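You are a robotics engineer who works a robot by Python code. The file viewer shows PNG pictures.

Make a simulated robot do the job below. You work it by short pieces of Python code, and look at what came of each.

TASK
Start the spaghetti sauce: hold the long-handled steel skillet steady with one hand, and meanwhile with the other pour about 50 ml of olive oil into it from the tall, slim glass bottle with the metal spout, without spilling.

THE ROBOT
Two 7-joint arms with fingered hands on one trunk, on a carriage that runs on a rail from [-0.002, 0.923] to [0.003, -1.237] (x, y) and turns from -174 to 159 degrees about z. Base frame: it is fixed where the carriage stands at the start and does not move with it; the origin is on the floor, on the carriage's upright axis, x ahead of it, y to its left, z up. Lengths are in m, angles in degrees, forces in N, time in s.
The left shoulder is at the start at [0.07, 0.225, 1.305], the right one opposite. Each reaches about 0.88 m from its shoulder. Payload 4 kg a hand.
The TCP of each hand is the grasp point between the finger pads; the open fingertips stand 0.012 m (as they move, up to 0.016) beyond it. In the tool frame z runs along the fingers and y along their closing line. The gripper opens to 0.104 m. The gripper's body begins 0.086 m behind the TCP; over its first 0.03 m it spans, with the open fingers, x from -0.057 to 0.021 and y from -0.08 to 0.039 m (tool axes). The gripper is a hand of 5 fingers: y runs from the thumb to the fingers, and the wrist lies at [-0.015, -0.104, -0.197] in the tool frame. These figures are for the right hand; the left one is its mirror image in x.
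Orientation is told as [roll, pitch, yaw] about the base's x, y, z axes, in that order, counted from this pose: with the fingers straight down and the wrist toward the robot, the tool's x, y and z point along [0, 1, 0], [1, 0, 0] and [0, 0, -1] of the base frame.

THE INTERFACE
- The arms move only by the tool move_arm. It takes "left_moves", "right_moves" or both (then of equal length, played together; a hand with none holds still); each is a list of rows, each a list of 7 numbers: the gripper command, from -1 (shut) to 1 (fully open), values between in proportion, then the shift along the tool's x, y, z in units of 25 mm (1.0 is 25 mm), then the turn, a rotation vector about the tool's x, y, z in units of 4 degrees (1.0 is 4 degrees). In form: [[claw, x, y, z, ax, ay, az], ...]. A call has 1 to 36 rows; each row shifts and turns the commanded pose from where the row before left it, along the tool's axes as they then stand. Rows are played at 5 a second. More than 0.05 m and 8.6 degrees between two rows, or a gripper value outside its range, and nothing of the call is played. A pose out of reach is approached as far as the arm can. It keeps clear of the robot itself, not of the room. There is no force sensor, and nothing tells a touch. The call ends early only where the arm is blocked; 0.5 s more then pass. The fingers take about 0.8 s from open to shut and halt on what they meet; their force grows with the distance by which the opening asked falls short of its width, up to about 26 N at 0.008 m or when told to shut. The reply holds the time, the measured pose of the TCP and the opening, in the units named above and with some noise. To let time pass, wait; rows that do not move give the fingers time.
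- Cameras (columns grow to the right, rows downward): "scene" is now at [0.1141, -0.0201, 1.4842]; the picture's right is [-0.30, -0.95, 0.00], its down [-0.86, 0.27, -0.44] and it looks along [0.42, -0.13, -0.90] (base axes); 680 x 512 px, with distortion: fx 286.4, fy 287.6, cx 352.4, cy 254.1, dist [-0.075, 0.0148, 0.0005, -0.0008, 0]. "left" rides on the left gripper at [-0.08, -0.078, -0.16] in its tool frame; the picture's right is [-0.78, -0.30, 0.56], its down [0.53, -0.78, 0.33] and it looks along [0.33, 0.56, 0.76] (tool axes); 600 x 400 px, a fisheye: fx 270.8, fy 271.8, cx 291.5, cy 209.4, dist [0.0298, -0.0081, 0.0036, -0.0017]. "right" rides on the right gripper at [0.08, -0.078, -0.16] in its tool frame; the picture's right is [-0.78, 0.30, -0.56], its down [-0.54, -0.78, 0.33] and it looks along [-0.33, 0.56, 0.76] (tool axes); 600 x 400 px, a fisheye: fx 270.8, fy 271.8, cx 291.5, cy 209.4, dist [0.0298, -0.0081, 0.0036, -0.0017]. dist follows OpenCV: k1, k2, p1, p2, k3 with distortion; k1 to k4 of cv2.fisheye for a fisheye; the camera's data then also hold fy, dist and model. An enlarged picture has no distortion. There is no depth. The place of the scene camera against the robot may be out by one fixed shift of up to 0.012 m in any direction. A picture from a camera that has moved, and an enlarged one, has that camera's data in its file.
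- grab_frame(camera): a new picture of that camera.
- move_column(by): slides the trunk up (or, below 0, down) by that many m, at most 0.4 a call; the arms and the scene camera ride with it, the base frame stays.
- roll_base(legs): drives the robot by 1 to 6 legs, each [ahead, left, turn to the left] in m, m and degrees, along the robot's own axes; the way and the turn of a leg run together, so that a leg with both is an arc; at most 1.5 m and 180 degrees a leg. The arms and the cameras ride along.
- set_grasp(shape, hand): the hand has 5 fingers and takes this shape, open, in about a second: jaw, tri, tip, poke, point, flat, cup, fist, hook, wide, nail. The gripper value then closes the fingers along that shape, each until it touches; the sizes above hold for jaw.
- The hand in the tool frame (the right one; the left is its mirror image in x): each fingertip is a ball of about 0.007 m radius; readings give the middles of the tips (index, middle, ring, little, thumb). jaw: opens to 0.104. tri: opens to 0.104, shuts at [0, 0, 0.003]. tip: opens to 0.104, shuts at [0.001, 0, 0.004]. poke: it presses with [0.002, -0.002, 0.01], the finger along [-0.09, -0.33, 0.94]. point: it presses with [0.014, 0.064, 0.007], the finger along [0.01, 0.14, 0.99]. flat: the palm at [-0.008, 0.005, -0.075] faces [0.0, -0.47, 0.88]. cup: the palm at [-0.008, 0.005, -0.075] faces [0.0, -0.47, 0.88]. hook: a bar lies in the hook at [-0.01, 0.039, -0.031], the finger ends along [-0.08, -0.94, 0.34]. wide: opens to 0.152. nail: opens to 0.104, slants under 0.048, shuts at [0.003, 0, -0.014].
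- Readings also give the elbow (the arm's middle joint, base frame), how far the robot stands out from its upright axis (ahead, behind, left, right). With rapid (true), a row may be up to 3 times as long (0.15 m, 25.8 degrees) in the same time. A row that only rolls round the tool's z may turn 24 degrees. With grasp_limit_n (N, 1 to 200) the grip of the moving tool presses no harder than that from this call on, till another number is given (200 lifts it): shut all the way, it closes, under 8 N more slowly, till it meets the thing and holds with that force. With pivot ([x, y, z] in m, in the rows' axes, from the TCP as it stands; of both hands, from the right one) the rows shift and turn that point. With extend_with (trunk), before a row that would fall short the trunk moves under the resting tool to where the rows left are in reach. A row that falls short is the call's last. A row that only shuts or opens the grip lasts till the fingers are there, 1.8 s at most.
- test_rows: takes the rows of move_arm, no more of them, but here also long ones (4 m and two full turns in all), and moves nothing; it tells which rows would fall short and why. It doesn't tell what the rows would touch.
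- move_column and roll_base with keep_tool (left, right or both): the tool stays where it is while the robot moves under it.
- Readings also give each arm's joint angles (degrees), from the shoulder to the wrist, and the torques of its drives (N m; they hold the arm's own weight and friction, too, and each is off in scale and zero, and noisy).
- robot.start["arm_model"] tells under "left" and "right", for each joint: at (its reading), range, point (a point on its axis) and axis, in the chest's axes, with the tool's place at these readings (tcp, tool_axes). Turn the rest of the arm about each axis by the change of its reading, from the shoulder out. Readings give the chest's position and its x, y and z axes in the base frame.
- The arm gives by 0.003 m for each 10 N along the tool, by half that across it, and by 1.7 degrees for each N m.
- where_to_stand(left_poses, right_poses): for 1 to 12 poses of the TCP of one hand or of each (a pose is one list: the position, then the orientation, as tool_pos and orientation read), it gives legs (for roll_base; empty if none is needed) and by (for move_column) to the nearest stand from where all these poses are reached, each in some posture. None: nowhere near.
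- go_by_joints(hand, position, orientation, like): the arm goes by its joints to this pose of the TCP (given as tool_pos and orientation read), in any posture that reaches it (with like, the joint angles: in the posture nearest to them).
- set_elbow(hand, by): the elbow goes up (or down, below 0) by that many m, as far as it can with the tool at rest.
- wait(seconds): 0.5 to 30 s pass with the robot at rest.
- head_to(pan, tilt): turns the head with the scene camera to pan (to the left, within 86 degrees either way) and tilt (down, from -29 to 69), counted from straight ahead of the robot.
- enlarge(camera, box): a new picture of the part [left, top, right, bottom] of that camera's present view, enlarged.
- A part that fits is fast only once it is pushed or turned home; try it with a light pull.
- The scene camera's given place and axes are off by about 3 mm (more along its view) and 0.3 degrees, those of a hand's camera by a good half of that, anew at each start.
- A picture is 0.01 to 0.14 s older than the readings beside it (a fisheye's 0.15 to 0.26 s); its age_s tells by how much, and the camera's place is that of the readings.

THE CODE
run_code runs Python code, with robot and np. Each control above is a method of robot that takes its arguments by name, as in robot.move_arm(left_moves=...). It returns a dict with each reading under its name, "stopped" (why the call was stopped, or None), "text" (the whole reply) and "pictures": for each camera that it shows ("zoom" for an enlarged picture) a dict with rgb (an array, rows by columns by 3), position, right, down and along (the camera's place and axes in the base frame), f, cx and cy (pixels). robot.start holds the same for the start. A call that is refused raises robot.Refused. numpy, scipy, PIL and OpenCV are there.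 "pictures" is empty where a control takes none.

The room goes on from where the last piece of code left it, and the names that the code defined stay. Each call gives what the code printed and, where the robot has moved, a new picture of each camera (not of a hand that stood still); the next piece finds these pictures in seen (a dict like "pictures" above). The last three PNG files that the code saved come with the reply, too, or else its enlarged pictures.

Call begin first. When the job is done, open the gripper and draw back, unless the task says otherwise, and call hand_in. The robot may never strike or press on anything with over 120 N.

Request:
begin()

```text
The code runs in /workdir/runs/start0.
clock: 0.0
left_tool_pos: [0.6087, 0.0303, 1.2706]
left_orientation: [0.0, 0.0, -0.1]
left_gripper_width: 0.1036
left_shape: jaw
left_fingertips: [[-0.007, 0.0579, 0.0028], [0.0113, 0.0586, 0.0039], [0.0278, 0.0606, 0.0002], [0.0432, 0.0572, -0.0193], [0.0, -0.0588, 0.0022]]
left_joint angles: [86.9, 15.2, -56.9, 89.4, 49.5, -105.6, 56.8]
left_joint torques: [18.7, 0.13, 6.18, 1.35, -0.73, 0.47, 0.02]
left_elbow: [0.4028, 0.2978, 1.2947]
right_tool_pos: [0.3295, -0.4041, 1.3383]
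right_orientation: [-0.1, 0.0, 0.0]
right_gripper_width: 0.1033
right_shape: jaw
right_fingertips: [[0.006, 0.0582, 0.0022], [-0.0107, 0.0593, 0.0041], [-0.0277, 0.0589, -0.0001], [-0.0429, 0.0573, -0.0189], [0.0004, -0.0592, 0.0027]]
right_joint angles: [58.6, 115.3, -18.6, 125.5, 112.1, -80.5, 24.8]
right_joint torques: [0.81, 5.39, 5.56, -3.78, -0.28, 0.77, 0.03]
right_elbow: [-0.041, -0.536, 1.3939]
trunk travel left (down, up): [-0.8, 0.14]
robot x, y, heading: [0.0015, 0.0016, 0.2]
stands out: [0.685, 0.228, 1.144, 1.457]
chest position: [-0.0007, 0.0003, 1.3046]
chest axes: [[1.0, 0.0, 0.0], [0.0, 1.0, 0.0], [0.0, 0.0, 1.0]]
head pan, tilt: [-17.5, 64.1]
at 0 s; pictures: scene, right, left
```

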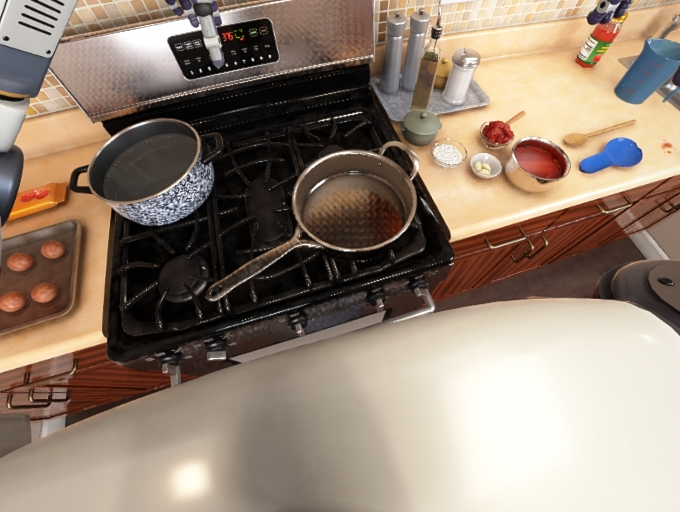

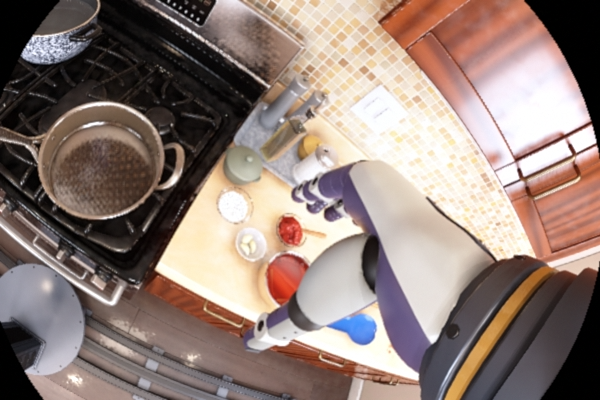

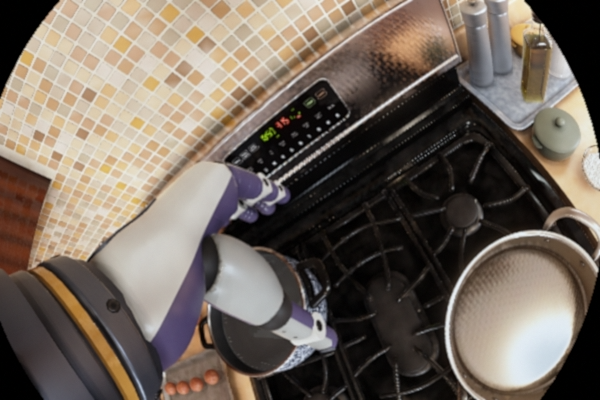

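```python
import pprint
s=robot.start
for k,v in s.items():
    if k not in('pictures','text'): print(k, v)
for c,p in s['pictures'].items():
    print(c,{k:v for k,v in p.items() if k!='rgb'})
r=robot.enlarge(camera='scene',box=[360,0,520,160])
print(r['text'])
r=robot.enlarge(camera='scene',box=[190,120,440,320])
r=robot.enlarge(camera='right',box=[210,60,360,210])
```

```text
stopped None
clock 0.0
left_tool_pos [0.6087, 0.0303, 1.2706]
left_orientation [0.0, 0.0, -0.1]
left_gripper_width 0.1036
left_shape jaw
left_fingertips [[-0.007, 0.0579, 0.0028], [0.0113, 0.0586, 0.0039], [0.0278, 0.0606, 0.0002], [0.0432, 0.0572, -0.0193], [0.0, -0.0588, 0.0022]]
left_joint angles [86.9, 15.2, -56.9, 89.4, 49.5, -105.6, 56.8]
left_joint torques [18.7, 0.13, 6.18, 1.35, -0.73, 0.47, 0.02]
left_elbow [0.4028, 0.2978, 1.2947]
right_tool_pos [0.3295, -0.4041, 1.3383]
right_orientation [-0.1, 0.0, 0.0]
right_gripper_width 0.1033
right_shape jaw
right_fingertips [[0.006, 0.0582, 0.0022], [-0.0107, 0.0593, 0.0041], [-0.0277, 0.0589, -0.0001], [-0.0429, 0.0573, -0.0189], [0.0004, -0.0592, 0.0027]]
right_joint angles [58.6, 115.3, -18.6, 125.5, 112.1, -80.5, 24.8]
right_joint torques [0.81, 5.39, 5.56, -3.78, -0.28, 0.77, 0.03]
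right_elbow [-0.041, -0.536, 1.3939]
trunk travel left (down, up) [-0.8, 0.14]
robot x, y, heading [0.0015, 0.0016, 0.2]
stands out [0.685, 0.228, 1.144, 1.457]
chest position [-0.0007, 0.0003, 1.3046]
chest axes [[1.0, 0.0, 0.0], [0.0, 1.0, 0.0], [0.0, 0.0, 1.0]]
head pan, tilt [-17.5, 64.1]
arm_model {'left': {'at': [86.89, 15.16, -56.93, 89.36, 49.55, -105.61, 56.8], 'range': [[-66.0, 170.0], [-23.0, 147.0], [-147.0, 147.0], [2.0, 144.0], [-164.0, 164.0], [-115.0, 115.0], [-172.0, 172.0]], 'point': [[0.07, 0.155, 0.0], [0.07, 0.225, 0.0], [0.1683, 0.2517, -0.0053], [0.4026, 0.2977, -0.0072], [0.4484, 0.2206, 0.0462], [0.5048, 0.0453, 0.162], [0.5379, 0.0453, 0.1181]], 'axis': [[0.0, -1.0, 0.0], [0.0543, 0.0, 0.9985], [-0.9638, -0.2616, 0.0524], [0.097, -0.5267, -0.8445], [-0.2593, 0.8058, -0.5324], [-0.6683, -0.5477, -0.5035], [-0.6018, 0.0001, 0.7987]], 'slides': [False, False, False, False, False, False, False], 'tcp': [0.6092, 0.0303, -0.0352], 'tool_axes': [[0.0, 1.0, -0.0001], [1.0, 0.0, -0.0001], [-0.0001, -0.0001, -1.0]]}, 'right': {'at': [58.62, 115.33, -18.63, 125.48, 112.07, -80.48, 24.76], 'range': [[-66.0, 170.0], [-23.0, 147.0], [-147.0, 147.0], [2.0, 144.0], [-164.0, 164.0], [-115.0, 115.0], [-172.0, 172.0]], 'point': [[0.07, -0.155, 0.0], [0.07, -0.225, 0.0], [0.0327, -0.3172, 0.0227], [-0.0394, -0.5351, 0.0889], [0.0466, -0.509, 0.1419], [0.2238, -0.4191, 0.2305], [0.257, -0.4191, 0.1865]], 'axis': [[0.0, -1.0, 0.0], [-0.5206, 0.0, -0.8538], [-0.3652, -0.9039, 0.2227], [-0.565, 0.4054, 0.7187], [0.8145, 0.4134, 0.4071], [0.3347, -0.9079, 0.2523], [0.6021, 0.0001, -0.7984]], 'slides': [False, False, False, False, False, False, False], 'tcp': [0.3284, -0.4041, 0.0332], 'tool_axes': [[-0.0003, 1.0, -0.0002], [1.0, 0.0003, 0.0003], [0.0003, -0.0002, -1.0]]}}
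scene {'position': array([ 0.1141, -0.0201,  1.4842]), 'right': array([-0.3001, -0.9539,  0.    ]), 'down': array([-0.858 ,  0.2699, -0.4369]), 'along': array([ 0.4168, -0.1311, -0.8995]), 'f': 286.4, 'cx': 352.4, 'cy': 254.1, 'fy': 287.6, 'dist': array([-0.075 ,  0.0148,  0.0005, -0.0008,  0.    ]), 'model': 'radial', 'age_s': 0.046}
right {'position': array([ 0.2494, -0.3233,  1.4997]), 'right': array([ 0.2954, -0.7763,  0.5569]), 'down': array([-0.7774, -0.5342, -0.3323]), 'along': array([ 0.5554, -0.3348, -0.7612]), 'f': 270.8, 'cx': 291.5, 'cy': 209.4, 'fy': 271.8, 'dist': array([ 0.0298, -0.0081,  0.0036, -0.0017]), 'model': 'fisheye', 'age_s': 0.191}
left {'position': array([ 0.5323, -0.0493,  1.4306]), 'right': array([-0.298 , -0.775 , -0.5573]), 'down': array([-0.7769,  0.5362, -0.3302]), 'along': array([ 0.5547,  0.3345, -0.7618]), 'f': 270.8, 'cx': 291.5, 'cy': 209.4, 'fy': 271.8, 'dist': array([ 0.0298, -0.0081,  0.0036, -0.0017]), 'model': 'fisheye', 'age_s': 0.184}
2.86 times; it has an f, cx and cy of its own
at 0 s; pictures: 002_zoom.png, 003_zoom.png, 004_zoom.png
```

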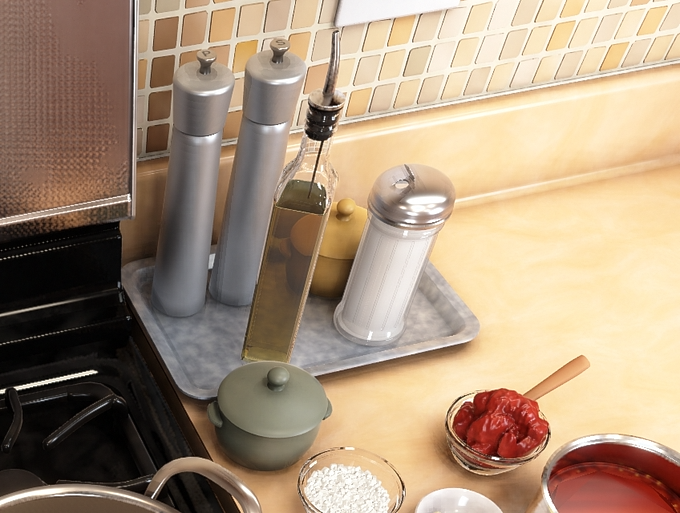

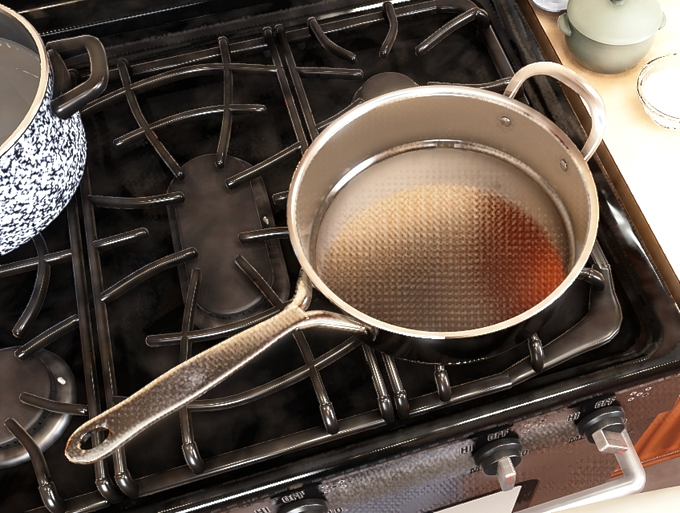

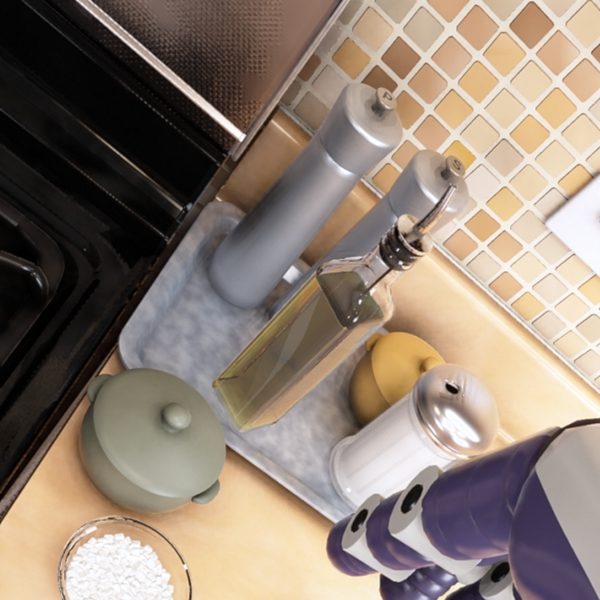

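```python
import cv2, numpy as np
from PIL import Image, ImageDraw
from scipy.spatial.transform import Rotation as Rot
np.set_printoptions(precision=4,suppress=True,linewidth=160)
def ray(p,u,v):
    fx=p['f'];fy=p.get('fy',fx) or fx
    K=np.array([[fx,0,p['cx']],[0,fy,p['cy']],[0,0,1.]])
    m=p.get('model');d=p.get('dist')
    pt=np.array([[[u,v]]],float)
    if m=='fisheye': x,y=cv2.fisheye.undistortPoints(pt,K,np.array(d,float).reshape(4,1))[0,0]
    elif d is not None and m: x,y=cv2.undistortPointsIter(pt,K,np.array(d,float),None,None,(3,100,1e-9))[0,0]
    else: x,y=(u-p['cx'])/fx,(v-p['cy'])/fy
    r=x*np.array(p['right'])+y*np.array(p['down'])+np.array(p['along'])
    return np.array(p['position'],float),r/np.linalg.norm(r)
def proj(p,X):
    X=np.atleast_2d(np.array(X,float))-p['position']
    c=np.stack([X@p['right'],X@p['down'],X@p['along']],1)
    fx=p['f'];fy=p.get('fy',fx) or fx
    K=np.array([[fx,0,p['cx']],[0,fy,p['cy']],[0,0,1.]])
    m=p.get('model');d=p.get('dist')
    if m=='fisheye':
        r=np.hypot(c[:,0],c[:,1]);th=np.arctan2(r,c[:,2]);t=th*(1+d[0]*th**2+d[1]*th**4+d[2]*th**6+d[3]*th**8)
        return np.stack([p['cx']+fx*t*c[:,0]/r,p['cy']+fy*t*c[:,1]/r],1)
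    return cv2.projectPoints(c,np.zeros(3),np.zeros(3),K,np.array(d,float) if (d is not None and m) else np.zeros(5))[0][:,0]
def tri(*obs):
    A=np.zeros((3,3));b=np.zeros(3);rs=[]
    for p,u,v in obs:
        o,d=ray(p,u,v);M=np.eye(3)-np.outer(d,d);A+=M;b+=M@o;rs.append((o,M))
    X=np.linalg.solve(A,b)
    return X,np.array([np.linalg.norm(M@(X-o)) for o,M in rs])
def onz(p,u,v,z):
    o,d=ray(p,u,v);return o+d*(z-o[2])/d[2]
def zoom(cam,box):
    r=robot.enlarge(camera=cam,box=[int(b) for b in box]);return r['pictures']['zoom']
Z1=zoom('scene',[360,0,520,160]);Z2=zoom('scene',[190,120,440,320]);Z3=zoom('right',[210,60,360,210])
print({k:v for k,v in Z1.items() if k!='rgb'},Z1['rgb'].shape)
S0=robot.start['pictures']
for n,a,b in [('spout tip',(336,32),(453,187)),('mill1 knob',(206,56),(386,98)),('mill2 knob',(280,45),(455,166)),('green knob',(278,376),(176,416)),('bottle base FL',(243,358),(214,385)),('bottle base FR',(287,364),(241,431)),('shaker hole',(402,183),(452,387)),('yellow knob',(346,207),(432,364))]:
    print(n,*tri((Z1,*a),(Z3,*b)))
Z4=zoom('right',[0,80,200,240]);Z5=zoom('left',[440,0,600,170]);Z6=zoom('left',[420,190,600,400])
```

```text
{'position': array([ 0.1141, -0.0201,  1.4842]), 'right': array([-0.3001, -0.9539,  0.    ]), 'down': array([-0.858 ,  0.2699, -0.4369]), 'along': array([ 0.4168, -0.1311, -0.8995]), 'f': 820.1, 'cx': 69.0, 'cy': 783.8, 'age_s': 0.046} (513, 680, 3)
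spout tip [ 0.7988 -0.4462  1.1763] [0.001 0.001]
mill1 knob [ 0.9099 -0.3931  1.1251] [0.0019 0.0019]
mill2 knob [ 0.9066 -0.4607  1.1255] [0.0016 0.0016]
green knob [ 0.6827 -0.3963  0.9795] [0.0009 0.0009]
bottle base FL [ 0.7852 -0.4185  0.9184] [0.0005 0.0005]
bottle base FR [ 0.7583 -0.4543  0.9229] [0.0003 0.0003]
shaker hole [ 0.8051 -0.555   1.0519] [0.0011 0.0011]
yellow knob [ 0.8941 -0.5642  0.9841] [0.0024 0.0024]
at 0 s; pictures: 008_zoom.png, 009_zoom.png, 010_zoom.png
```

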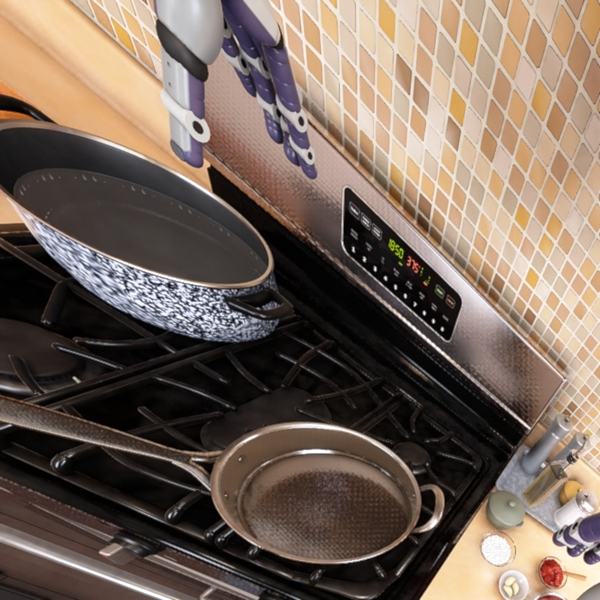

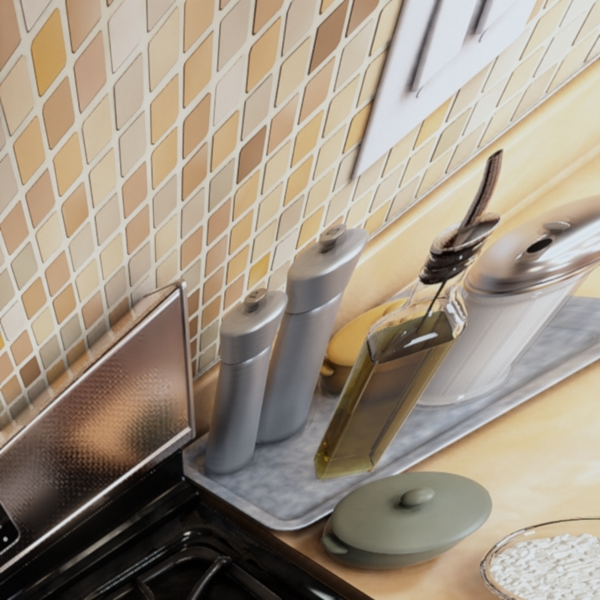

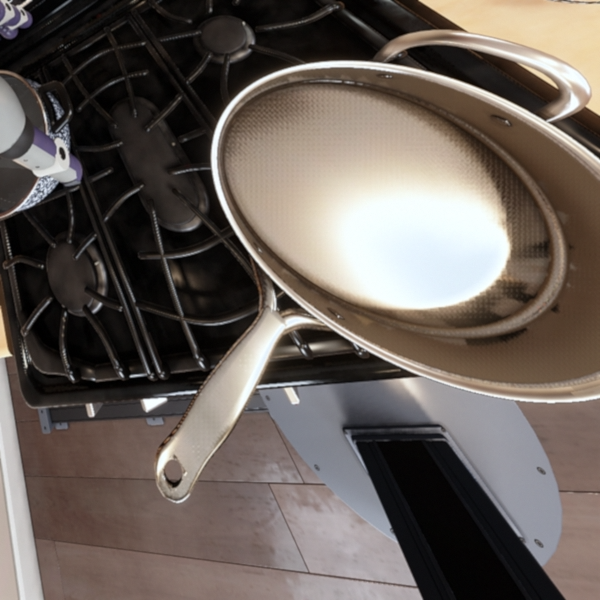

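```python
for n,a,b in [('hole',(95,438),(173,470)),('riv1',(505,121),(385,75)),('riv2',(564,165),(501,120)),('fork',(298,314),(272,316)),('end',(68,452),(170,501))]:
    print(n,*tri((Z2,*a),(Z6,*b)))
print('spout',*tri((Z1,336,32),(Z3,453,187),(Z5,497,152)))
print('spout base',*tri((Z1,326,99),(Z3,412,237),(Z5,463,240)))
# rim fit
from scipy.optimize import least_squares
rimZ2=[(289,210),(305,160),(360,108),(440,88),(520,104),(575,150),(597,210),(585,262),(540,312),(440,336),(360,320),(305,268)]
rimZ6=[(214,160),(232,103),(300,66),(400,68),(500,94),(580,145),(250,245),(320,312),(420,370),(540,400)]
rimZ4=[(212,482),(240,443),(310,424),(385,447),(419,500),(395,545),(330,563),(250,543)]
def res(q):
    out=[]
    for p,pts in((Z2,rimZ2),(Z6,rimZ6),(Z4,rimZ4)):
        for u,v in pts:
            X=onz(p,u,v,q[2]);out.append(np.hypot(X[0]-q[0],X[1]-q[1])-q[3])
    return out
f=least_squares(res,[.45,-.15,1,.12]);print(f.x,np.round(f.fun,4))
Z7=zoom('scene',[400,10,470,130]);Z8=zoom('right',[255,80,345,170]);Z9=zoom('left',[500,10,580,110])
```

```text
hole [0.3198 0.1454 1.0469] [0.0005 0.0005]
riv1 [ 0.5422 -0.2206  0.9902] [0.002 0.002]
riv2 [ 0.4783 -0.252   0.9906] [0.0013 0.0013]
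fork [0.3906 0.0042 1.0108] [0.0004 0.0004]
end [0.3096 0.1553 1.058 ] [0.0031 0.0031]
spout [ 0.796  -0.4454  1.1787] [0.0021 0.0004 0.0019]
spout base [ 0.7904 -0.4475  1.1364] [0.0008 0.0011 0.0008]
[ 0.4582 -0.134   1.0114  0.1256] [ 0.0013 -0.0008 -0.0013 -0.002  -0.0014 -0.0026 -0.0013 -0.0006  0.0011 -0.0007  0.0028  0.0016 -0.0015 -0.      0.001   0.0003  0.0054  0.0025 -0.0038
 -0.0044 -0.0012  0.0013  0.0021 -0.0003  0.0028  0.0028 -0.0021 -0.0017 -0.0014  0.002 ]
at 0 s; pictures: 011_zoom.png, 012_zoom.png, 013_zoom.png
```

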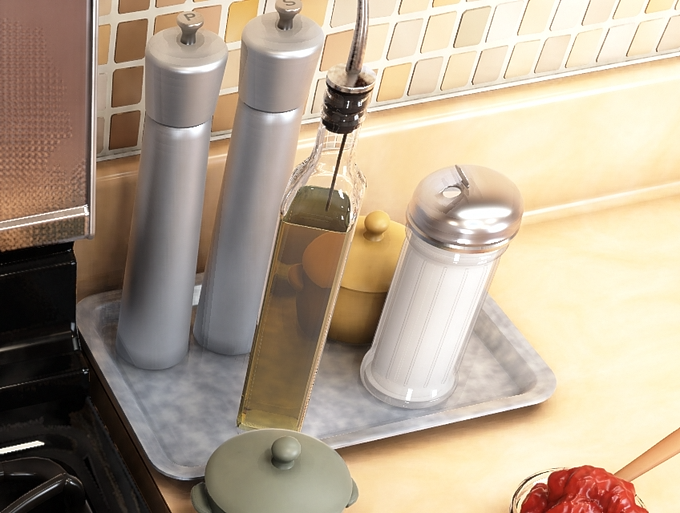

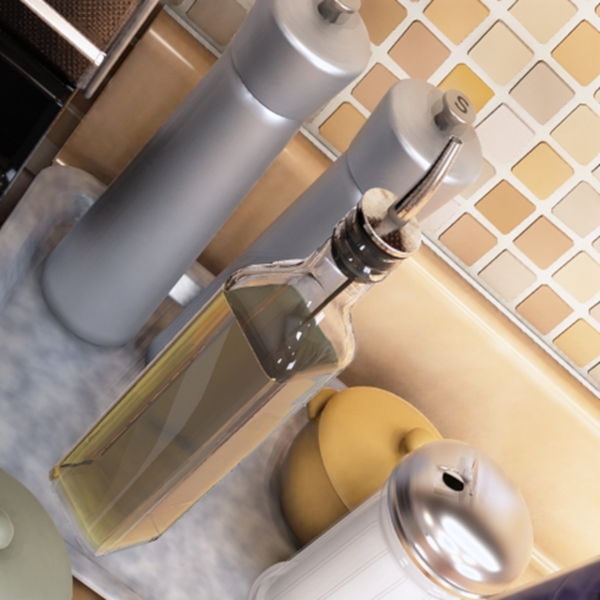

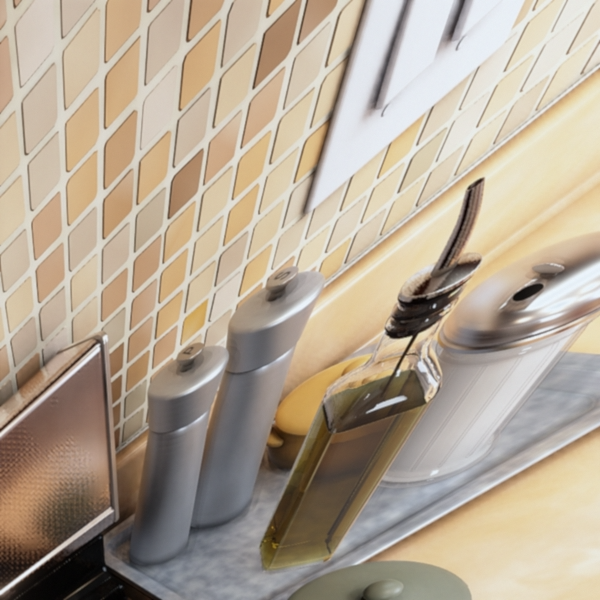

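```python
C={}
for n,a,b,c in [('FL',(281,221),(226,290),(332,432)),('FR',(346,233),(275,380),(426,402)),('BR',(351,196),(340,353),(415,370)),('BL',(302,186),(293,283),(324,398))]:
    X,e=tri((Z7,*a),(Z8,*b),(Z9,*c));C[n]=X;print(n,X,e)
for n,a,b,c in [('bFL',(237,427),(51,476),(262,568)),('bFR',(300,433),(98,555),(328,562))]:
    X,e=tri((Z7,*a),(Z8,*b),(Z9,*c));C[n]=X;print(n,X,e)
print(tri((Z8,456,139),(Z9,477,181),(Z1,336,32)))
print('cap top',tri((Z8,390,222),(Z9,440,279),(Z7,351,80)))
r=robot.head_to(pan=-25,tilt=30);print(r['text'][:200])
```

```text
FL [ 0.7898 -0.4203  1.0644] [0.0025 0.0011 0.002 ]
FR [ 0.7642 -0.4547  1.0649] [0.0025 0.0014 0.0015]
BR [ 0.7935 -0.472   1.07  ] [0.0037 0.0044 0.0021]
BL [ 0.8235 -0.4468  1.0635] [0.0035 0.0023 0.002 ]
bFL [ 0.7927 -0.421   0.9122] [0.0009 0.0029 0.0037]
bFR [ 0.7593 -0.4546  0.9196] [0.0029 0.0008 0.0037]
(array([ 0.7957, -0.4448,  1.1792]), array([0.001 , 0.0017, 0.0024]))
cap top (array([ 0.7911, -0.4481,  1.1372]), array([0.0018, 0.001 , 0.0024]))
clock: 1.4
left_tool_pos: [0.6087, 0.0303, 1.2706]
left_orientation: [0.0, 0.0, -0.1]
left_gripper_width: 0.1036
left_shape: jaw
left_fingertips: [[-0.007, 0.0579, 0.0028], [0.0113, 0.0586, 0.0039], [
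at 1 s; pictures: scene
```

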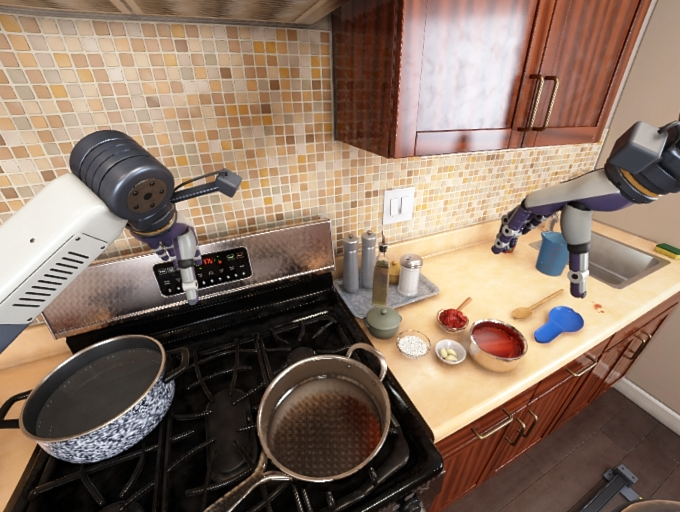

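```python
S1=seen['scene']
print('cab back corner',tri((S1,335,140),(S0['right'],379,21)))
print('cab front corner',tri((S1,397,158),(S0['right'],535,-1)) )
print([onz(S1,397,158,z) for z in (1.35,1.37,1.39)])
R0=np.array([[0,1,0],[1,0,0],[0,0,-1.]]).T
def o2R(o): return Rot.from_euler('xyz',o,degrees=True).as_matrix()@R0
def R2o(R): return Rot.from_matrix(R@R0.T).as_euler('xyz',degrees=True)
def rot(ax,deg):
    ax=np.array(ax,float);return Rot.from_rotvec(ax/np.linalg.norm(ax)*np.radians(deg)).as_matrix()
AM=robot.start['arm_model']
def fk(h,q,chest=(0,0,1.305),head=0):
    m=AM[h];R=np.eye(3);t=np.zeros(3);pts=[]
    for i in range(7):
        p=np.array(m['point'][i]);pts.append(R@p+t)
        Ri=rot(m['axis'][i],q[i]-m['at'][i]);t=t+R@(p-Ri@p);R=R@Ri
    Rc=rot([0,0,1],head);c=np.array(chest)
    Rt=Rot.from_matrix(np.array(m['tool_axes']).T).as_matrix()
    return Rc@(R@np.array(m['tcp'])+t)+c,Rc@R@Rt,np.array([Rc@p+c for p in pts])
def ik(h,p,R,q0,chest=(0,0,1.305),head=0,w=1e-4):
    rg=np.array(AM[h]['range']);q0=np.clip(q0,rg[:,0]+3.1,rg[:,1]-3.1)
    def f(q):
        a,b,_=fk(h,q,chest,head)
        return np.r_[(a-p)*10,Rot.from_matrix(b@R.T).as_rotvec()*2,(q-q0)*w]
    s=least_squares(f,q0,bounds=(rg[:,0]+3,rg[:,1]-3),max_nfev=60)
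    return s.x,np.linalg.norm(s.fun[:6])
def sideR(head,pitch):
    z=np.array([np.cos(np.radians(head)),np.sin(np.radians(head)),0]);x=np.array([0,0,1.]);y=np.cross(z,x)
    R=np.stack([x,y,z],1)
    return R@rot([0,1,0],-pitch)
Rg=sideR(-37,20);print(Rg,R2o(Rg))
B0=np.array([0.791,-0.448,0.915])
pg=np.array([0.791,-0.448,1.045])
rng=np.random.default_rng(0)
for ch,hd in [((0,0,1.305),0),((0,0,1.2),0),((0,-0.1,1.305),0),((0,-0.1,1.305),20),((0,-0.3,1.305),20),((0,-0.4,1.305),30),((0,-0.3,1.25),30)]:
    q,e=ik('right',pg,Rg,np.array([60,20,0,40,0,0,0.]),ch,hd);print(ch,hd,q.round(0),round(e,4),fk('right',q,ch,hd)[2][[3,5]].round(3).tolist())
print(robot.where_to_stand(right_poses=[list(pg)+list(R2o(Rg))])['text'])
```

```text
cab back corner (array([ 1.1315, -0.443 ,  1.3563]), array([0.0269, 0.0269]))
cab front corner (array([ 0.391 , -0.299 ,  1.4998]), array([0.0821, 0.0821]))
[array([ 0.9184, -0.5599,  1.35  ]), array([ 0.8346, -0.5042,  1.37  ]), array([ 0.7509, -0.4484,  1.39  ])]
[[ 0.2731 -0.6018  0.7505]
 [-0.2058 -0.7986 -0.5655]
 [ 0.9397  0.     -0.342 ]] [  70.    0. -127.]
(0, 0, 1.305) 0 [70. -0. 47.  7. 55. 67. -2.] 0.0278 [[0.393, -0.238, 1.199], [0.698, -0.251, 1.099]]
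(0, 0, 1.2) 0 [ 71. -12.  56.  36.  54.  60. -23.] 0.0002 [[0.391, -0.169, 1.102], [0.702, -0.25, 1.098]]
(0, -0.1, 1.305) 0 [69. -7. 15.  7. 87. 77. -1.] 0.053 [[0.392, -0.287, 1.199], [0.695, -0.252, 1.101]]
(0, -0.1, 1.305) 20 [ 59. -11.  69.  58.  49.  53. -18.] 0.0002 [[0.402, -0.143, 1.138], [0.702, -0.25, 1.098]]
(0, -0.3, 1.305) 20 [ 61. -17.  54.  35.  52.  82.  -6.] 0.0002 [[0.392, -0.309, 1.157], [0.702, -0.25, 1.098]]
(0, -0.4, 1.305) 30 [ 64. -13.  60.  31.  49.  89.  -2.] 0.0001 [[0.406, -0.354, 1.166], [0.702, -0.25, 1.098]]
(0, -0.3, 1.25) 30 [ 62. -19.  63.  61.  48.  71. -19.] 0.0002 [[0.382, -0.234, 1.104], [0.702, -0.25, 1.098]]
legs: [[0.0, 0.0, 30.0]]
by: -0.2
at 1 s; pictures: scene
```

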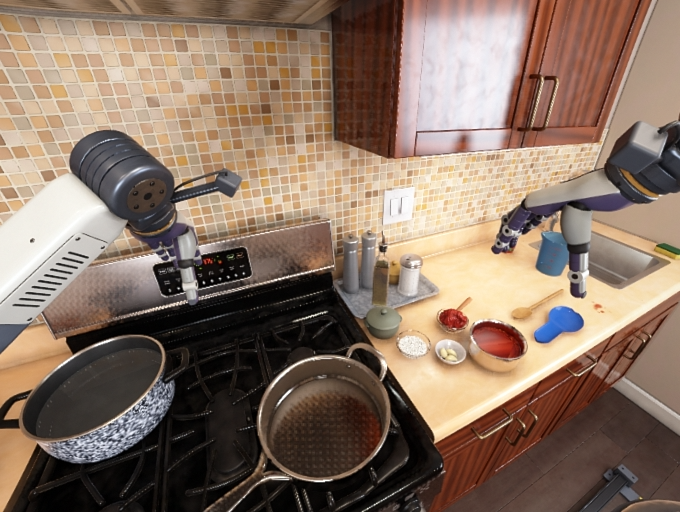

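```python
ST=dict(robot.start)
def upd(r):
    for k,v in r.items():
        if k not in('pictures','text'): ST[k]=v
    return r
def pose(h): return np.array(ST[h+'_tool_pos']),o2R(ST[h+'_orientation'])
def show(r=None):
    if r is not None and r.get('stopped'): print('STOPPED',r['stopped'])
    print('t',ST['clock'],'base',ST['robot x, y, heading'],'chest',ST['chest position'])
    for h in('left','right'):
        print(h,ST[h+'_tool_pos'],ST[h+'_orientation'],'w',ST[h+'_gripper_width'],'q',ST[h+'_joint angles'],'elb',ST[h+'_elbow'])
def rows_from(poses,g):
    out=[]
    for (p0,Ra),(p1,Rb) in zip(poses[:-1],poses[1:]):
        out.append([float(g)]+list(map(float,Ra.T@(p1-p0)/0.025))+list(map(float,np.degrees(Rot.from_matrix(Ra.T@Rb).as_rotvec())/4)))
    return out
def interp(a,b,step=0.02,ang=5,n=None):
    (p0,Ra),(p1,Rb)=a,b;p1=np.array(p1,float)
    rv=Rot.from_matrix(Ra.T@Rb).as_rotvec()
    if n is None: n=max(1,int(np.ceil(max(np.linalg.norm(p1-p0)/step,np.degrees(np.linalg.norm(rv))/ang))))
    return [(p0+(p1-p0)*i/n,Ra@Rot.from_rotvec(rv*i/n).as_matrix()) for i in range(n+1)]
GR={'left':1.0,'right':1.0}
def play(h,rows,**kw):
    for i in range(0,len(rows),36):
        r=upd(robot.move_arm(**{h+'_moves':rows[i:i+36]},**kw))
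        if r['stopped']: print('STOPPED',r['stopped']);break
    return r
def plan(h,targets,step=0.02,ang=5):
    ps=[pose(h)]
    for p,R in targets:
        ps+=interp(ps[-1],(p,ps[-1][1] if R is None else R),step,ang)[1:]
    return rows_from(ps,GR[h])
def goto(h,p,R=None,step=0.02,ang=5,**kw): return play(h,plan(h,[(p,R)],step,ang),**kw)
def test(h,rows): print(robot.test_rows(**{h+'_moves':rows})['text'])
# pour geometry
def pourR(phi,psi,th,pitch=20):
    # phi: heading of tilt; psi: twist about bottle axis
    Ru=sideR(phi-90+psi,pitch)
    ax=[-np.sin(np.radians(phi)),np.cos(np.radians(phi)),0]
    return rot(ax,th)@Ru
Rg=sideR(-37,20)
tipT=Rg.T@np.array([0.005,0.003,0.154]);camT=np.array([0.08,-0.078,-0.16])
PAN=np.array([0.458,-0.134,1.011])
for psi in (-40,40):
    R=pourR(135,psi,120);p=np.array([0.458,-0.134,1.06])-R@tipT
    print(psi,'tcp',p,'cam',p+R@camT,'wrist',p+R@np.array([-0.015,-0.104,-0.197]))
for ch,hd in [((0,0,1.305),0),((0,-0.1,1.305),0),((0,-0.1,1.305),20),((0,-0.1,1.40),0)]:
  for phi in (110,135,160):
    q=np.array([10,30,0,110,0,0,0.]);print(ch,hd,phi)
    for th in (0,45,90,130):
        R=pourR(phi,40,th);tip=np.array([0.458,-0.134,1.06+0.25*max(0,np.cos(np.radians(th)))])
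        p=tip-R@tipT
        q,e=ik('right',p,R,q,ch,hd);print('   ',th,q.round(0),round(e,3),fk('right',q,ch,hd)[2][[3,5]].round(2).tolist())
```

```text
-40 tcp [ 0.5477 -0.231   1.1394] cam [ 0.4861 -0.2317  0.9542] wrist [ 0.5307 -0.3255  0.9378]
40 tcp [ 0.5516 -0.2251  1.1418] cam [ 0.3632 -0.2408  1.0936] wrist [ 0.3536 -0.3277  1.1521]
(0, 0, 1.305) 0 110
    0 [  5.  59. -22. 141.  12. -41. 125.] 0.243 [[0.1, -0.51, 1.13], [0.3, -0.27, 1.19]]
    45 [  1.  75. -21. 140.  -8. -45. 109.] 0.0 [[0.09, -0.55, 1.21], [0.3, -0.31, 1.2]]
    90 [ -2.  67. -32. 132. -45. -47.  87.] 0.0 [[0.08, -0.53, 1.16], [0.29, -0.3, 1.11]]
    130 [ 10.  64. -40. 141. -48. -54.  41.] 0.058 [[0.11, -0.52, 1.15], [0.28, -0.25, 1.16]]
(0, 0, 1.305) 0 135
    0 [  2.  43.  -1. 132.  70. -48.  62.] 0.0 [[0.1, -0.46, 1.06], [0.34, -0.32, 1.21]]
    45 [  6.  53.  -5. 122.  67. -32.  23.] 0.0 [[0.11, -0.5, 1.1], [0.38, -0.36, 1.2]]
    90 [  1.  55. -17. 115.  42.  -4.  -3.] 0.0 [[0.09, -0.5, 1.11], [0.38, -0.35, 1.11]]
    130 [ -3.  51.  -9. 129.  21.  -8. -21.] 0.0 [[0.08, -0.49, 1.09], [0.34, -0.32, 1.16]]
(0, 0, 1.305) 0 160
    0 [ 16.  37.  -3. 114.  99. -69.  33.] 0.0 [[0.16, -0.43, 1.05], [0.43, -0.35, 1.21]]
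    45 [ 24.  33.  -4. 101.  93. -64. -15.] 0.0 [[0.2, -0.41, 1.05], [0.48, -0.37, 1.2]]
    90 [ 16.  22.   3.  95.  96. -59. -76.] 0.0 [[0.18, -0.35, 1.01], [0.48, -0.37, 1.11]]
    130 [  12.   18.    9.  111.   98.  -59. -106.] 0.0 [[0.16, -0.34, 0.99], [0.43, -0.35, 1.16]]
(0, -0.1, 1.305) 0 110
    0 [ -1.   1. -19. 141.   4. -65.  76.] 0.192 [[0.08, -0.32, 0.96], [0.29, -0.25, 1.2]]
    45 [  7.  34. -23. 141.  -5. -61.  70.] 0.087 [[0.12, -0.51, 1.02], [0.3, -0.31, 1.19]]
    90 [  1.  41. -34. 133. -40. -49.  56.] 0.0 [[0.09, -0.54, 1.04], [0.29, -0.3, 1.11]]
    130 [ 15.  38. -48. 140. -46. -61.  15.] 0.0 [[0.16, -0.52, 1.04], [0.28, -0.25, 1.16]]
(0, -0.1, 1.305) 0 135
    0 [  9.  18. -11. 135.  46. -64.  66.] 0.0 [[0.14, -0.43, 0.99], [0.34, -0.32, 1.21]]
    45 [ 14.  35. -15. 127.  41. -46.  35.] 0.0 [[0.16, -0.51, 1.03], [0.38, -0.36, 1.2]]
    90 [  7.  38. -23. 119.  16. -18.  10.] 0.0 [[0.12, -0.53, 1.04], [0.38, -0.35, 1.11]]
    130 [ 10.  39. -27. 132.  -5. -22.  -8.] 0.0 [[0.13, -0.53, 1.04], [0.34, -0.32, 1.16]]
(0, -0.1, 1.305) 0 160
    0 [ 22.  30. -17. 118.  83. -62.  44.] 0.0 [[0.2, -0.49, 1.04], [0.43, -0.35, 1.21]]
    45 [ 28.  29. -17. 106.  81. -53.  -4.] 0.0 [[0.23, -0.48, 1.05], [0.48, -0.37, 1.2]]
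    90 [ 19.  26. -18. 100.  93. -38. -69.] 0.0 [[0.19, -0.47, 1.02], [0.48, -0.37, 1.11]]
    130 [  15.   25.  -14.  115.   92.  -35. -100.] 0.0 [[0.17, -0.47, 1.01], [0.43, -0.35, 1.16]]
(0, -0.1, 1.305) 20 110
    0 [-22.  52. -12. 141. -34. -37. 154.] 0.745 [[0.18, -0.56, 1.1], [0.33, -0.28, 1.12]]
    45 [-49.  65.  16. 141. -40. -42. 131.] 0.598 [[0.16, -0.61, 1.2], [0.33, -0.35, 1.14]]
    90 [-34.  60. -11. 141. -57. -63.  85.] 0.079 [[0.16, -0.59, 1.15], [0.3, -0.3, 1.1]]
    130 [-13.  51. -31. 141. -74. -69.  38.] 0.439 [[0.2, -0.54, 1.09], [0.3, -0.24, 1.1]]
(0, -0.1, 1.305) 20 135
    0 [-23.  49.  15. 141.  57. -34.  77.] 0.247 [[0.17, -0.55, 1.09], [0.37, -0.33, 1.19]]
    45 [-29.  53.  23. 139.  34. -31.  56.] 0.0 [[0.16, -0.57, 1.12], [0.38, -0.36, 1.2]]
    90 [-30.  41.  13. 130.   1. -13.  28.] 0.0 [[0.12, -0.54, 1.08], [0.38, -0.35, 1.11]]
    130 [-29.  45.  10. 141. -33. -16.  24.] 0.091 [[0.13, -0.55, 1.09], [0.35, -0.32, 1.15]]
(0, -0.1, 1.305) 20 160
    0 [-11.  45.  16. 131.  92. -53.  44.] 0.0 [[0.2, -0.52, 1.07], [0.43, -0.35, 1.21]]
    45 [ -3.  44.  14. 120.  88. -47.  -2.] 0.0 [[0.23, -0.51, 1.06], [0.48, -0.37, 1.2]]
    90 [ -6.  28.  16. 113.  94. -42. -69.] 0.0 [[0.19, -0.45, 1.01], [0.48, -0.37, 1.11]]
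    130 [  -9.   24.   20.  128.   94.  -42. -100.] 0.0 [[0.17, -0.43, 1.0], [0.43, -0.35, 1.16]]
(0, -0.1, 1.4) 0 110
    0 [-19. -14. -10. 135.  14. -49.  48.] 0.0 [[-0.02, -0.24, 1.08], [0.28, -0.25, 1.21]]
    45 [-14.   5.  -7. 133.   4. -40.  31.] 0.0 [[0.01, -0.35, 1.07], [0.3, -0.31, 1.2]]
    90 [-19.   5.  -8. 119. -22. -12.  11.] 0.0 [[-0.02, -0.35, 1.07], [0.29, -0.3, 1.11]]
    130 [-18.   4. -17. 128. -46. -14. -11.] 0.0 [[-0.02, -0.34, 1.07], [0.28, -0.25, 1.16]]
(0, -0.1, 1.4) 0 135
    0 [ -2.  20. -14. 127.  49. -48.  53.] 0.0 [[0.08, -0.44, 1.08], [0.34, -0.32, 1.21]]
    45 [  5.  35. -20. 118.  41. -29.  27.] 0.0 [[0.11, -0.51, 1.12], [0.38, -0.36, 1.2]]
    90 [  2.  34. -25. 107.  15.  -4.   3.] 0.0 [[0.1, -0.51, 1.11], [0.38, -0.35, 1.11]]
    130 [ -2.  30. -24. 121.  -7.  -6. -18.] 0.0 [[0.08, -0.49, 1.1], [0.34, -0.32, 1.16]]
(0, -0.1, 1.4) 0 160
    0 [ 12.  25. -16. 111.  84. -60.  27.] 0.0 [[0.15, -0.46, 1.1], [0.43, -0.35, 1.21]]
    45 [ 19.  23. -15.  98.  83. -52. -21.] 0.0 [[0.19, -0.45, 1.11], [0.48, -0.37, 1.2]]
    90 [ 13.  16. -11.  87.  99. -45. -91.] 0.0 [[0.16, -0.41, 1.09], [0.48, -0.37, 1.11]]
    130 [   6.   13.   -7.  105.   99.  -46. -123.] 0.0 [[0.13, -0.4, 1.07], [0.43, -0.35, 1.16]]
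at 1 s; pictures: none, as the robot has not moved
```

```python
r=goto('left',[0.47,0.22,1.28],step=0.03);show(r)
r=upd(robot.roll_base(legs=[[0,-0.08,0],[0,0,20]]));show(r)
r=upd(robot.head_to(pan=-40,tilt=42))
print(ST['stands out'],ST['chest axes'])
```

```text
t 3.5 base [0.0015, 0.0016, 0.2] chest [0.0002, 0.001, 1.3095]
left [0.4683, 0.218, 1.2795] [-0.1, -0.1, -0.1] w 0.1035 q [90.9, 56.5, -56.1, 125.4, 75.6, -102.8, 61.4] elb [0.2715, 0.4961, 1.3218]
right [0.3276, -0.4039, 1.3381] [-0.2, -0.1, 0.0] w 0.1033 q [59.3, 115.6, -20.0, 126.1, 111.8, -79.8, 24.7] elb [-0.0401, -0.5354, 1.3947]
t 6.0 base [0.0006, -0.0785, 19.3] chest [0.0009, -0.0791, 1.31]
left [0.3699, 0.2833, 1.279] [-0.2, 0.0, 19.3] w 0.1035 q [90.9, 56.5, -56.1, 125.2, 75.7, -102.9, 61.3] elb [0.091, 0.482, 1.3238]
right [0.4434, -0.3501, 1.3389] [-0.1, -0.1, 19.3] w 0.1035 q [59.3, 115.6, -19.9, 126.1, 111.8, -79.8, 24.7] elb [0.1385, -0.5969, 1.3964]
[0.545, 0.572, 1.196, 1.343] [[0.9437, 0.3308, -0.0001], [-0.3308, 0.9437, -0.0002], [0.0, 0.0002, 1.0]]
at 7 s; pictures: scene, right, left
```

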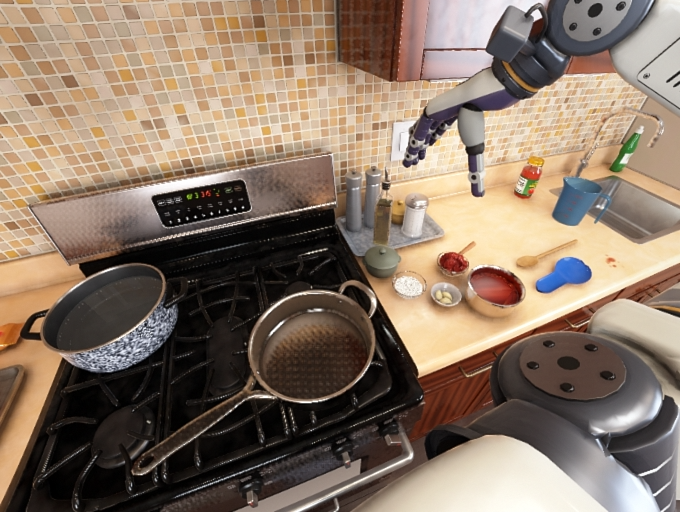

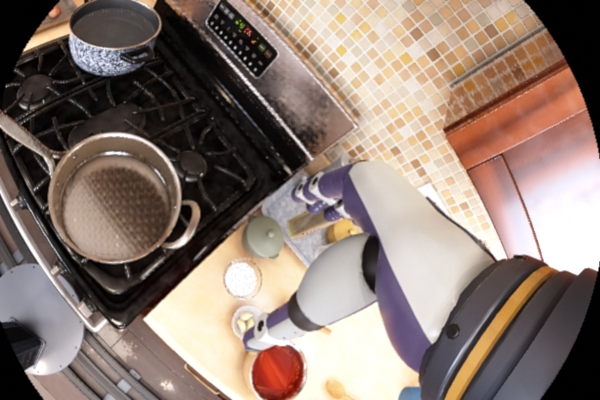

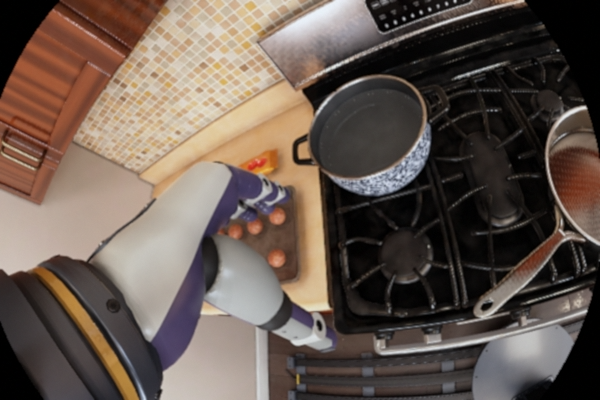

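```python
S2=seen['scene'];R2=seen['right']
print('cab front corner',tri((S1,397,158),(S2,392,81),(R2,445,129)),tri((S1,397,158),(S2,392,81)))
print('cab back',tri((S1,335,140),(S2,339,62)))
def chest(): return np.array(ST['chest position']),ST['robot x, y, heading'][2]
pg=np.array([0.791,-0.448,1.027])
pp=np.array([0.64,-0.335,1.17])
rows=plan('right',[(pp,Rg),(pg-0.1*Rg[:,2],Rg),(pg+0.008*Rg[:,2],Rg)],0.03,7);print(len(rows));test('right',rows)
ch,hd=chest()
for q0 in ([60,-10,60,50,50,50,-15.],[60,20,-30,50,140,60,-15.],[70,30,-80,50,-160,60,0.],[70,30,-80,50,20,-60,170.],[70,30,-80,50,20,-60,-170.]):
    q=np.array(q0)
    for P in (pg,pg-0.1*Rg[:,2],pp):
        q,e=ik('right',P,Rg,q,ch,hd);print(q.round(0),round(e,3),fk('right',q,ch,hd)[2][[3,5]].round(2).tolist())
    print()
```

```text
cab front corner (array([ 0.6494, -0.3741,  1.4186]), array([0.0066, 0.0071, 0.007 ])) (array([ 0.5526, -0.3161,  1.4364]), array([0.001, 0.001]))
cab back (array([ 1.0102, -0.3884,  1.4014]), array([0.0004, 0.0004]))
31
right hand would fall short: row 6, 7, 8, 9, 10, 11, 12, 13, 14, 15, 16, 17, 18, 19, 20, 21, 22 (row 6: joint 4 at its end (1 is at the shoulder); short by 0.004 m and 2.0 degrees; another posture of the arm reaches the last pose; with extend_with the robot looks for a place from which the rows are in reach)
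right fingertips at the last pose, as now bent (base frame): [[0.766, -0.502, 1.029], [0.761, -0.499, 1.013], [0.753, -0.494, 0.998], [0.736, -0.478, 0.991], [0.834, -0.406, 1.024]]
[ 56.  -8.  66.  54.  52.  54. -16.] 0.0 [[0.4, -0.15, 1.13], [0.7, -0.25, 1.08]]
[ 43. -20.  48.  81.  72.  60. -33.] 0.0 [[0.32, -0.1, 1.08], [0.63, -0.19, 1.11]]
[ 33. -20.  20. 104.  83.  81. -54.] 0.0 [[0.28, -0.1, 1.05], [0.55, -0.14, 1.22]]

[ 41.  25. -15.  54. 135.  92. -14.] 0.0 [[0.39, -0.33, 1.09], [0.7, -0.25, 1.08]]
[ 30.  25. -16.  81. 132. 109. -23.] 0.0 [[0.35, -0.34, 1.05], [0.63, -0.19, 1.11]]
[ 29.   9.  -6. 104. 107. 112. -51.] 0.0 [[0.33, -0.26, 1.03], [0.55, -0.14, 1.22]]

[  68.   42.  -93.   54. -161.   99.   16.] 0.0 [[0.44, -0.39, 1.21], [0.7, -0.25, 1.08]]
[  87.   45. -121.   81. -139.  112.   34.] 0.0 [[0.45, -0.4, 1.29], [0.63, -0.19, 1.11]]
[ 119.   38. -144.  104. -110.  112.   47.] 0.191 [[0.44, -0.37, 1.43], [0.55, -0.14, 1.24]]

[ 42.  29. -23.  54. -38. -95. 169.] 0.0 [[0.4, -0.34, 1.1], [0.7, -0.25, 1.08]]
[  32.   29.  -22.   81.  -41. -112.  161.] 0.0 [[0.36, -0.36, 1.06], [0.63, -0.19, 1.11]]
[  29.    9.   -6.  104.  -73. -112.  129.] 0.0 [[0.33, -0.26, 1.03], [0.55, -0.14, 1.22]]

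[  68.   42.  -93.   54.   19.  -99. -164.] 0.0 [[0.44, -0.39, 1.21], [0.7, -0.25, 1.08]]
[  87.   45. -121.   81.   41. -112. -146.] 0.0 [[0.45, -0.4, 1.29], [0.63, -0.19, 1.11]]
[ 119.   38. -144.  104.   70. -112. -133.] 0.191 [[0.44, -0.37, 1.43], [0.55, -0.14, 1.24]]
at 7 s; pictures: scene
```

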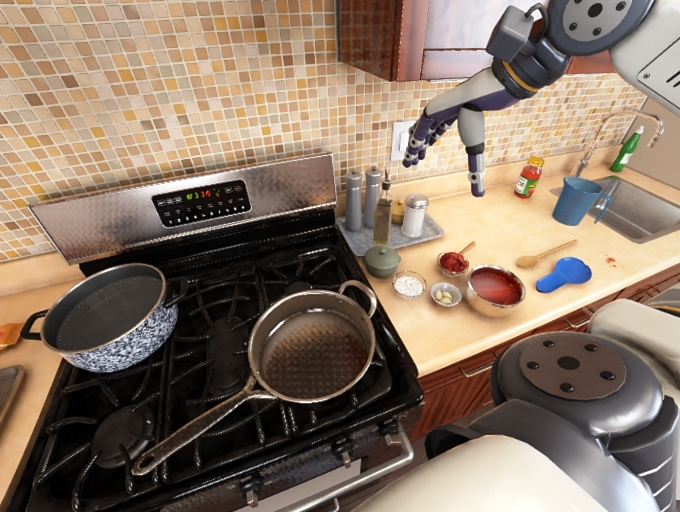

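```python
r=upd(robot.move_column(by=0.055));show(r)
Rg=sideR(-37,24)
WR=np.array([-0.015,-0.104,-0.197])
def sim(h,targets,q=None,every=3,w=2e-3):
    ps=[pose(h)]
    for p,R in targets: ps+=interp(ps[-1],(p,R),0.03,7)[1:]
    q=np.array(ST[h+'_joint angles']) if q is None else q
    ch,hd=chest()
    for i,(p,R) in enumerate(ps):
        q,e=ik(h,p,R,q,ch,hd,w=1e-3)
        if i%every==0 or i==len(ps)-1:
            P=fk(h,q,ch,hd)[2];print(i,p.round(2),q.round(0),round(e,3),'elb',P[3].round(2),'wr',P[5].round(2))
W=[(np.array([0.62,-0.2,1.22]),sideR(40,40)),(np.array([0.70,-0.30,1.2]),sideR(-5,30)),(np.array([0.715,-0.39,1.16]),Rg),(pg-0.06*Rg[:,2],Rg),(pg+0.008*Rg[:,2],Rg)]
sim('right',W)
rows=plan('right',W,0.04,8);print(len(rows));test('right',rows[:36])
```

```text
t 8.5 base [0.0006, -0.0785, 19.3] chest [0.0006, -0.0783, 1.3628]
left [0.3699, 0.2841, 1.3344] [-0.1, 0.0, 19.3] w 0.1035 q [90.8, 56.4, -55.8, 125.2, 75.7, -103.1, 61.2] elb [0.094, 0.4803, 1.3755]
right [0.4433, -0.3515, 1.393] [0.0, -0.1, 19.3] w 0.1035 q [59.2, 115.4, -19.6, 125.9, 111.8, -80.0, 24.8] elb [0.1365, -0.5949, 1.4519]
0 [ 0.44 -0.35  1.39] [ 60. 116. -20. 126. 112. -80.  25.] 0.0 elb [ 0.14 -0.6   1.45] wr [ 0.35 -0.4   1.59]
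3 [ 0.49 -0.31  1.35] [ 57. 114. -28. 133.  97. -65.  53.] 0.001 elb [ 0.15 -0.6   1.45] wr [ 0.37 -0.37  1.53]
6 [ 0.53 -0.28  1.31] [ 52. 105. -33. 139.  71. -63.  89.] 0.001 elb [ 0.2  -0.6   1.43] wr [ 0.38 -0.34  1.46]
9 [ 0.58 -0.24  1.26] [ 47.  88. -38. 140.  44. -76. 119.] 0.001 elb [ 0.28 -0.58  1.36] wr [ 0.4  -0.28  1.4 ]
12 [ 0.62 -0.2   1.22] [ 43.  68. -44. 134.  22. -90. 139.] 0.001 elb [ 0.34 -0.53  1.27] wr [ 0.43 -0.22  1.34]
15 [ 0.65 -0.24  1.21] [  44.   62.  -46.  128.   10. -103.  148.] 0.0 elb [ 0.36 -0.5   1.25] wr [ 0.46 -0.2   1.31]
18 [ 0.69 -0.29  1.2 ] [  47.   56.  -50.  116.    2. -112.  156.] 0.009 elb [ 0.38 -0.47  1.23] wr [ 0.51 -0.19  1.29]
21 [ 0.71 -0.34  1.18] [  31.   32.  -20.  103.  -34. -112.  139.] 0.001 elb [ 0.35 -0.38  1.12] wr [ 0.56 -0.18  1.26]
24 [ 0.72 -0.39  1.16] [  33.   25.  -13.   86.  -48. -112.  146.] 0.0 elb [ 0.36 -0.34  1.11] wr [ 0.63 -0.19  1.23]
27 [ 0.74 -0.41  1.08] [  32.   23.  -12.   71.  -47. -102.  158.] 0.0 elb [ 0.36 -0.33  1.11] wr [ 0.65 -0.21  1.15]
30 [ 0.78 -0.44  1.03] [ 39.  22. -12.  51. -46. -90. 167.] 0.001 elb [ 0.38 -0.32  1.13] wr [ 0.69 -0.24  1.1 ]
31 [ 0.8  -0.45  1.02] [ 43.  21.  -8.  41. -51. -84. 169.] 0.003 elb [ 0.4  -0.3   1.14] wr [ 0.71 -0.26  1.09]
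27
every row is in reach
right fingertips at the last pose, as now bent (base frame): [[0.766, -0.502, 1.028], [0.76, -0.499, 1.012], [0.752, -0.493, 0.998], [0.734, -0.477, 0.992], [0.834, -0.406, 1.023]]
at 8 s; pictures: scene, right, left
```

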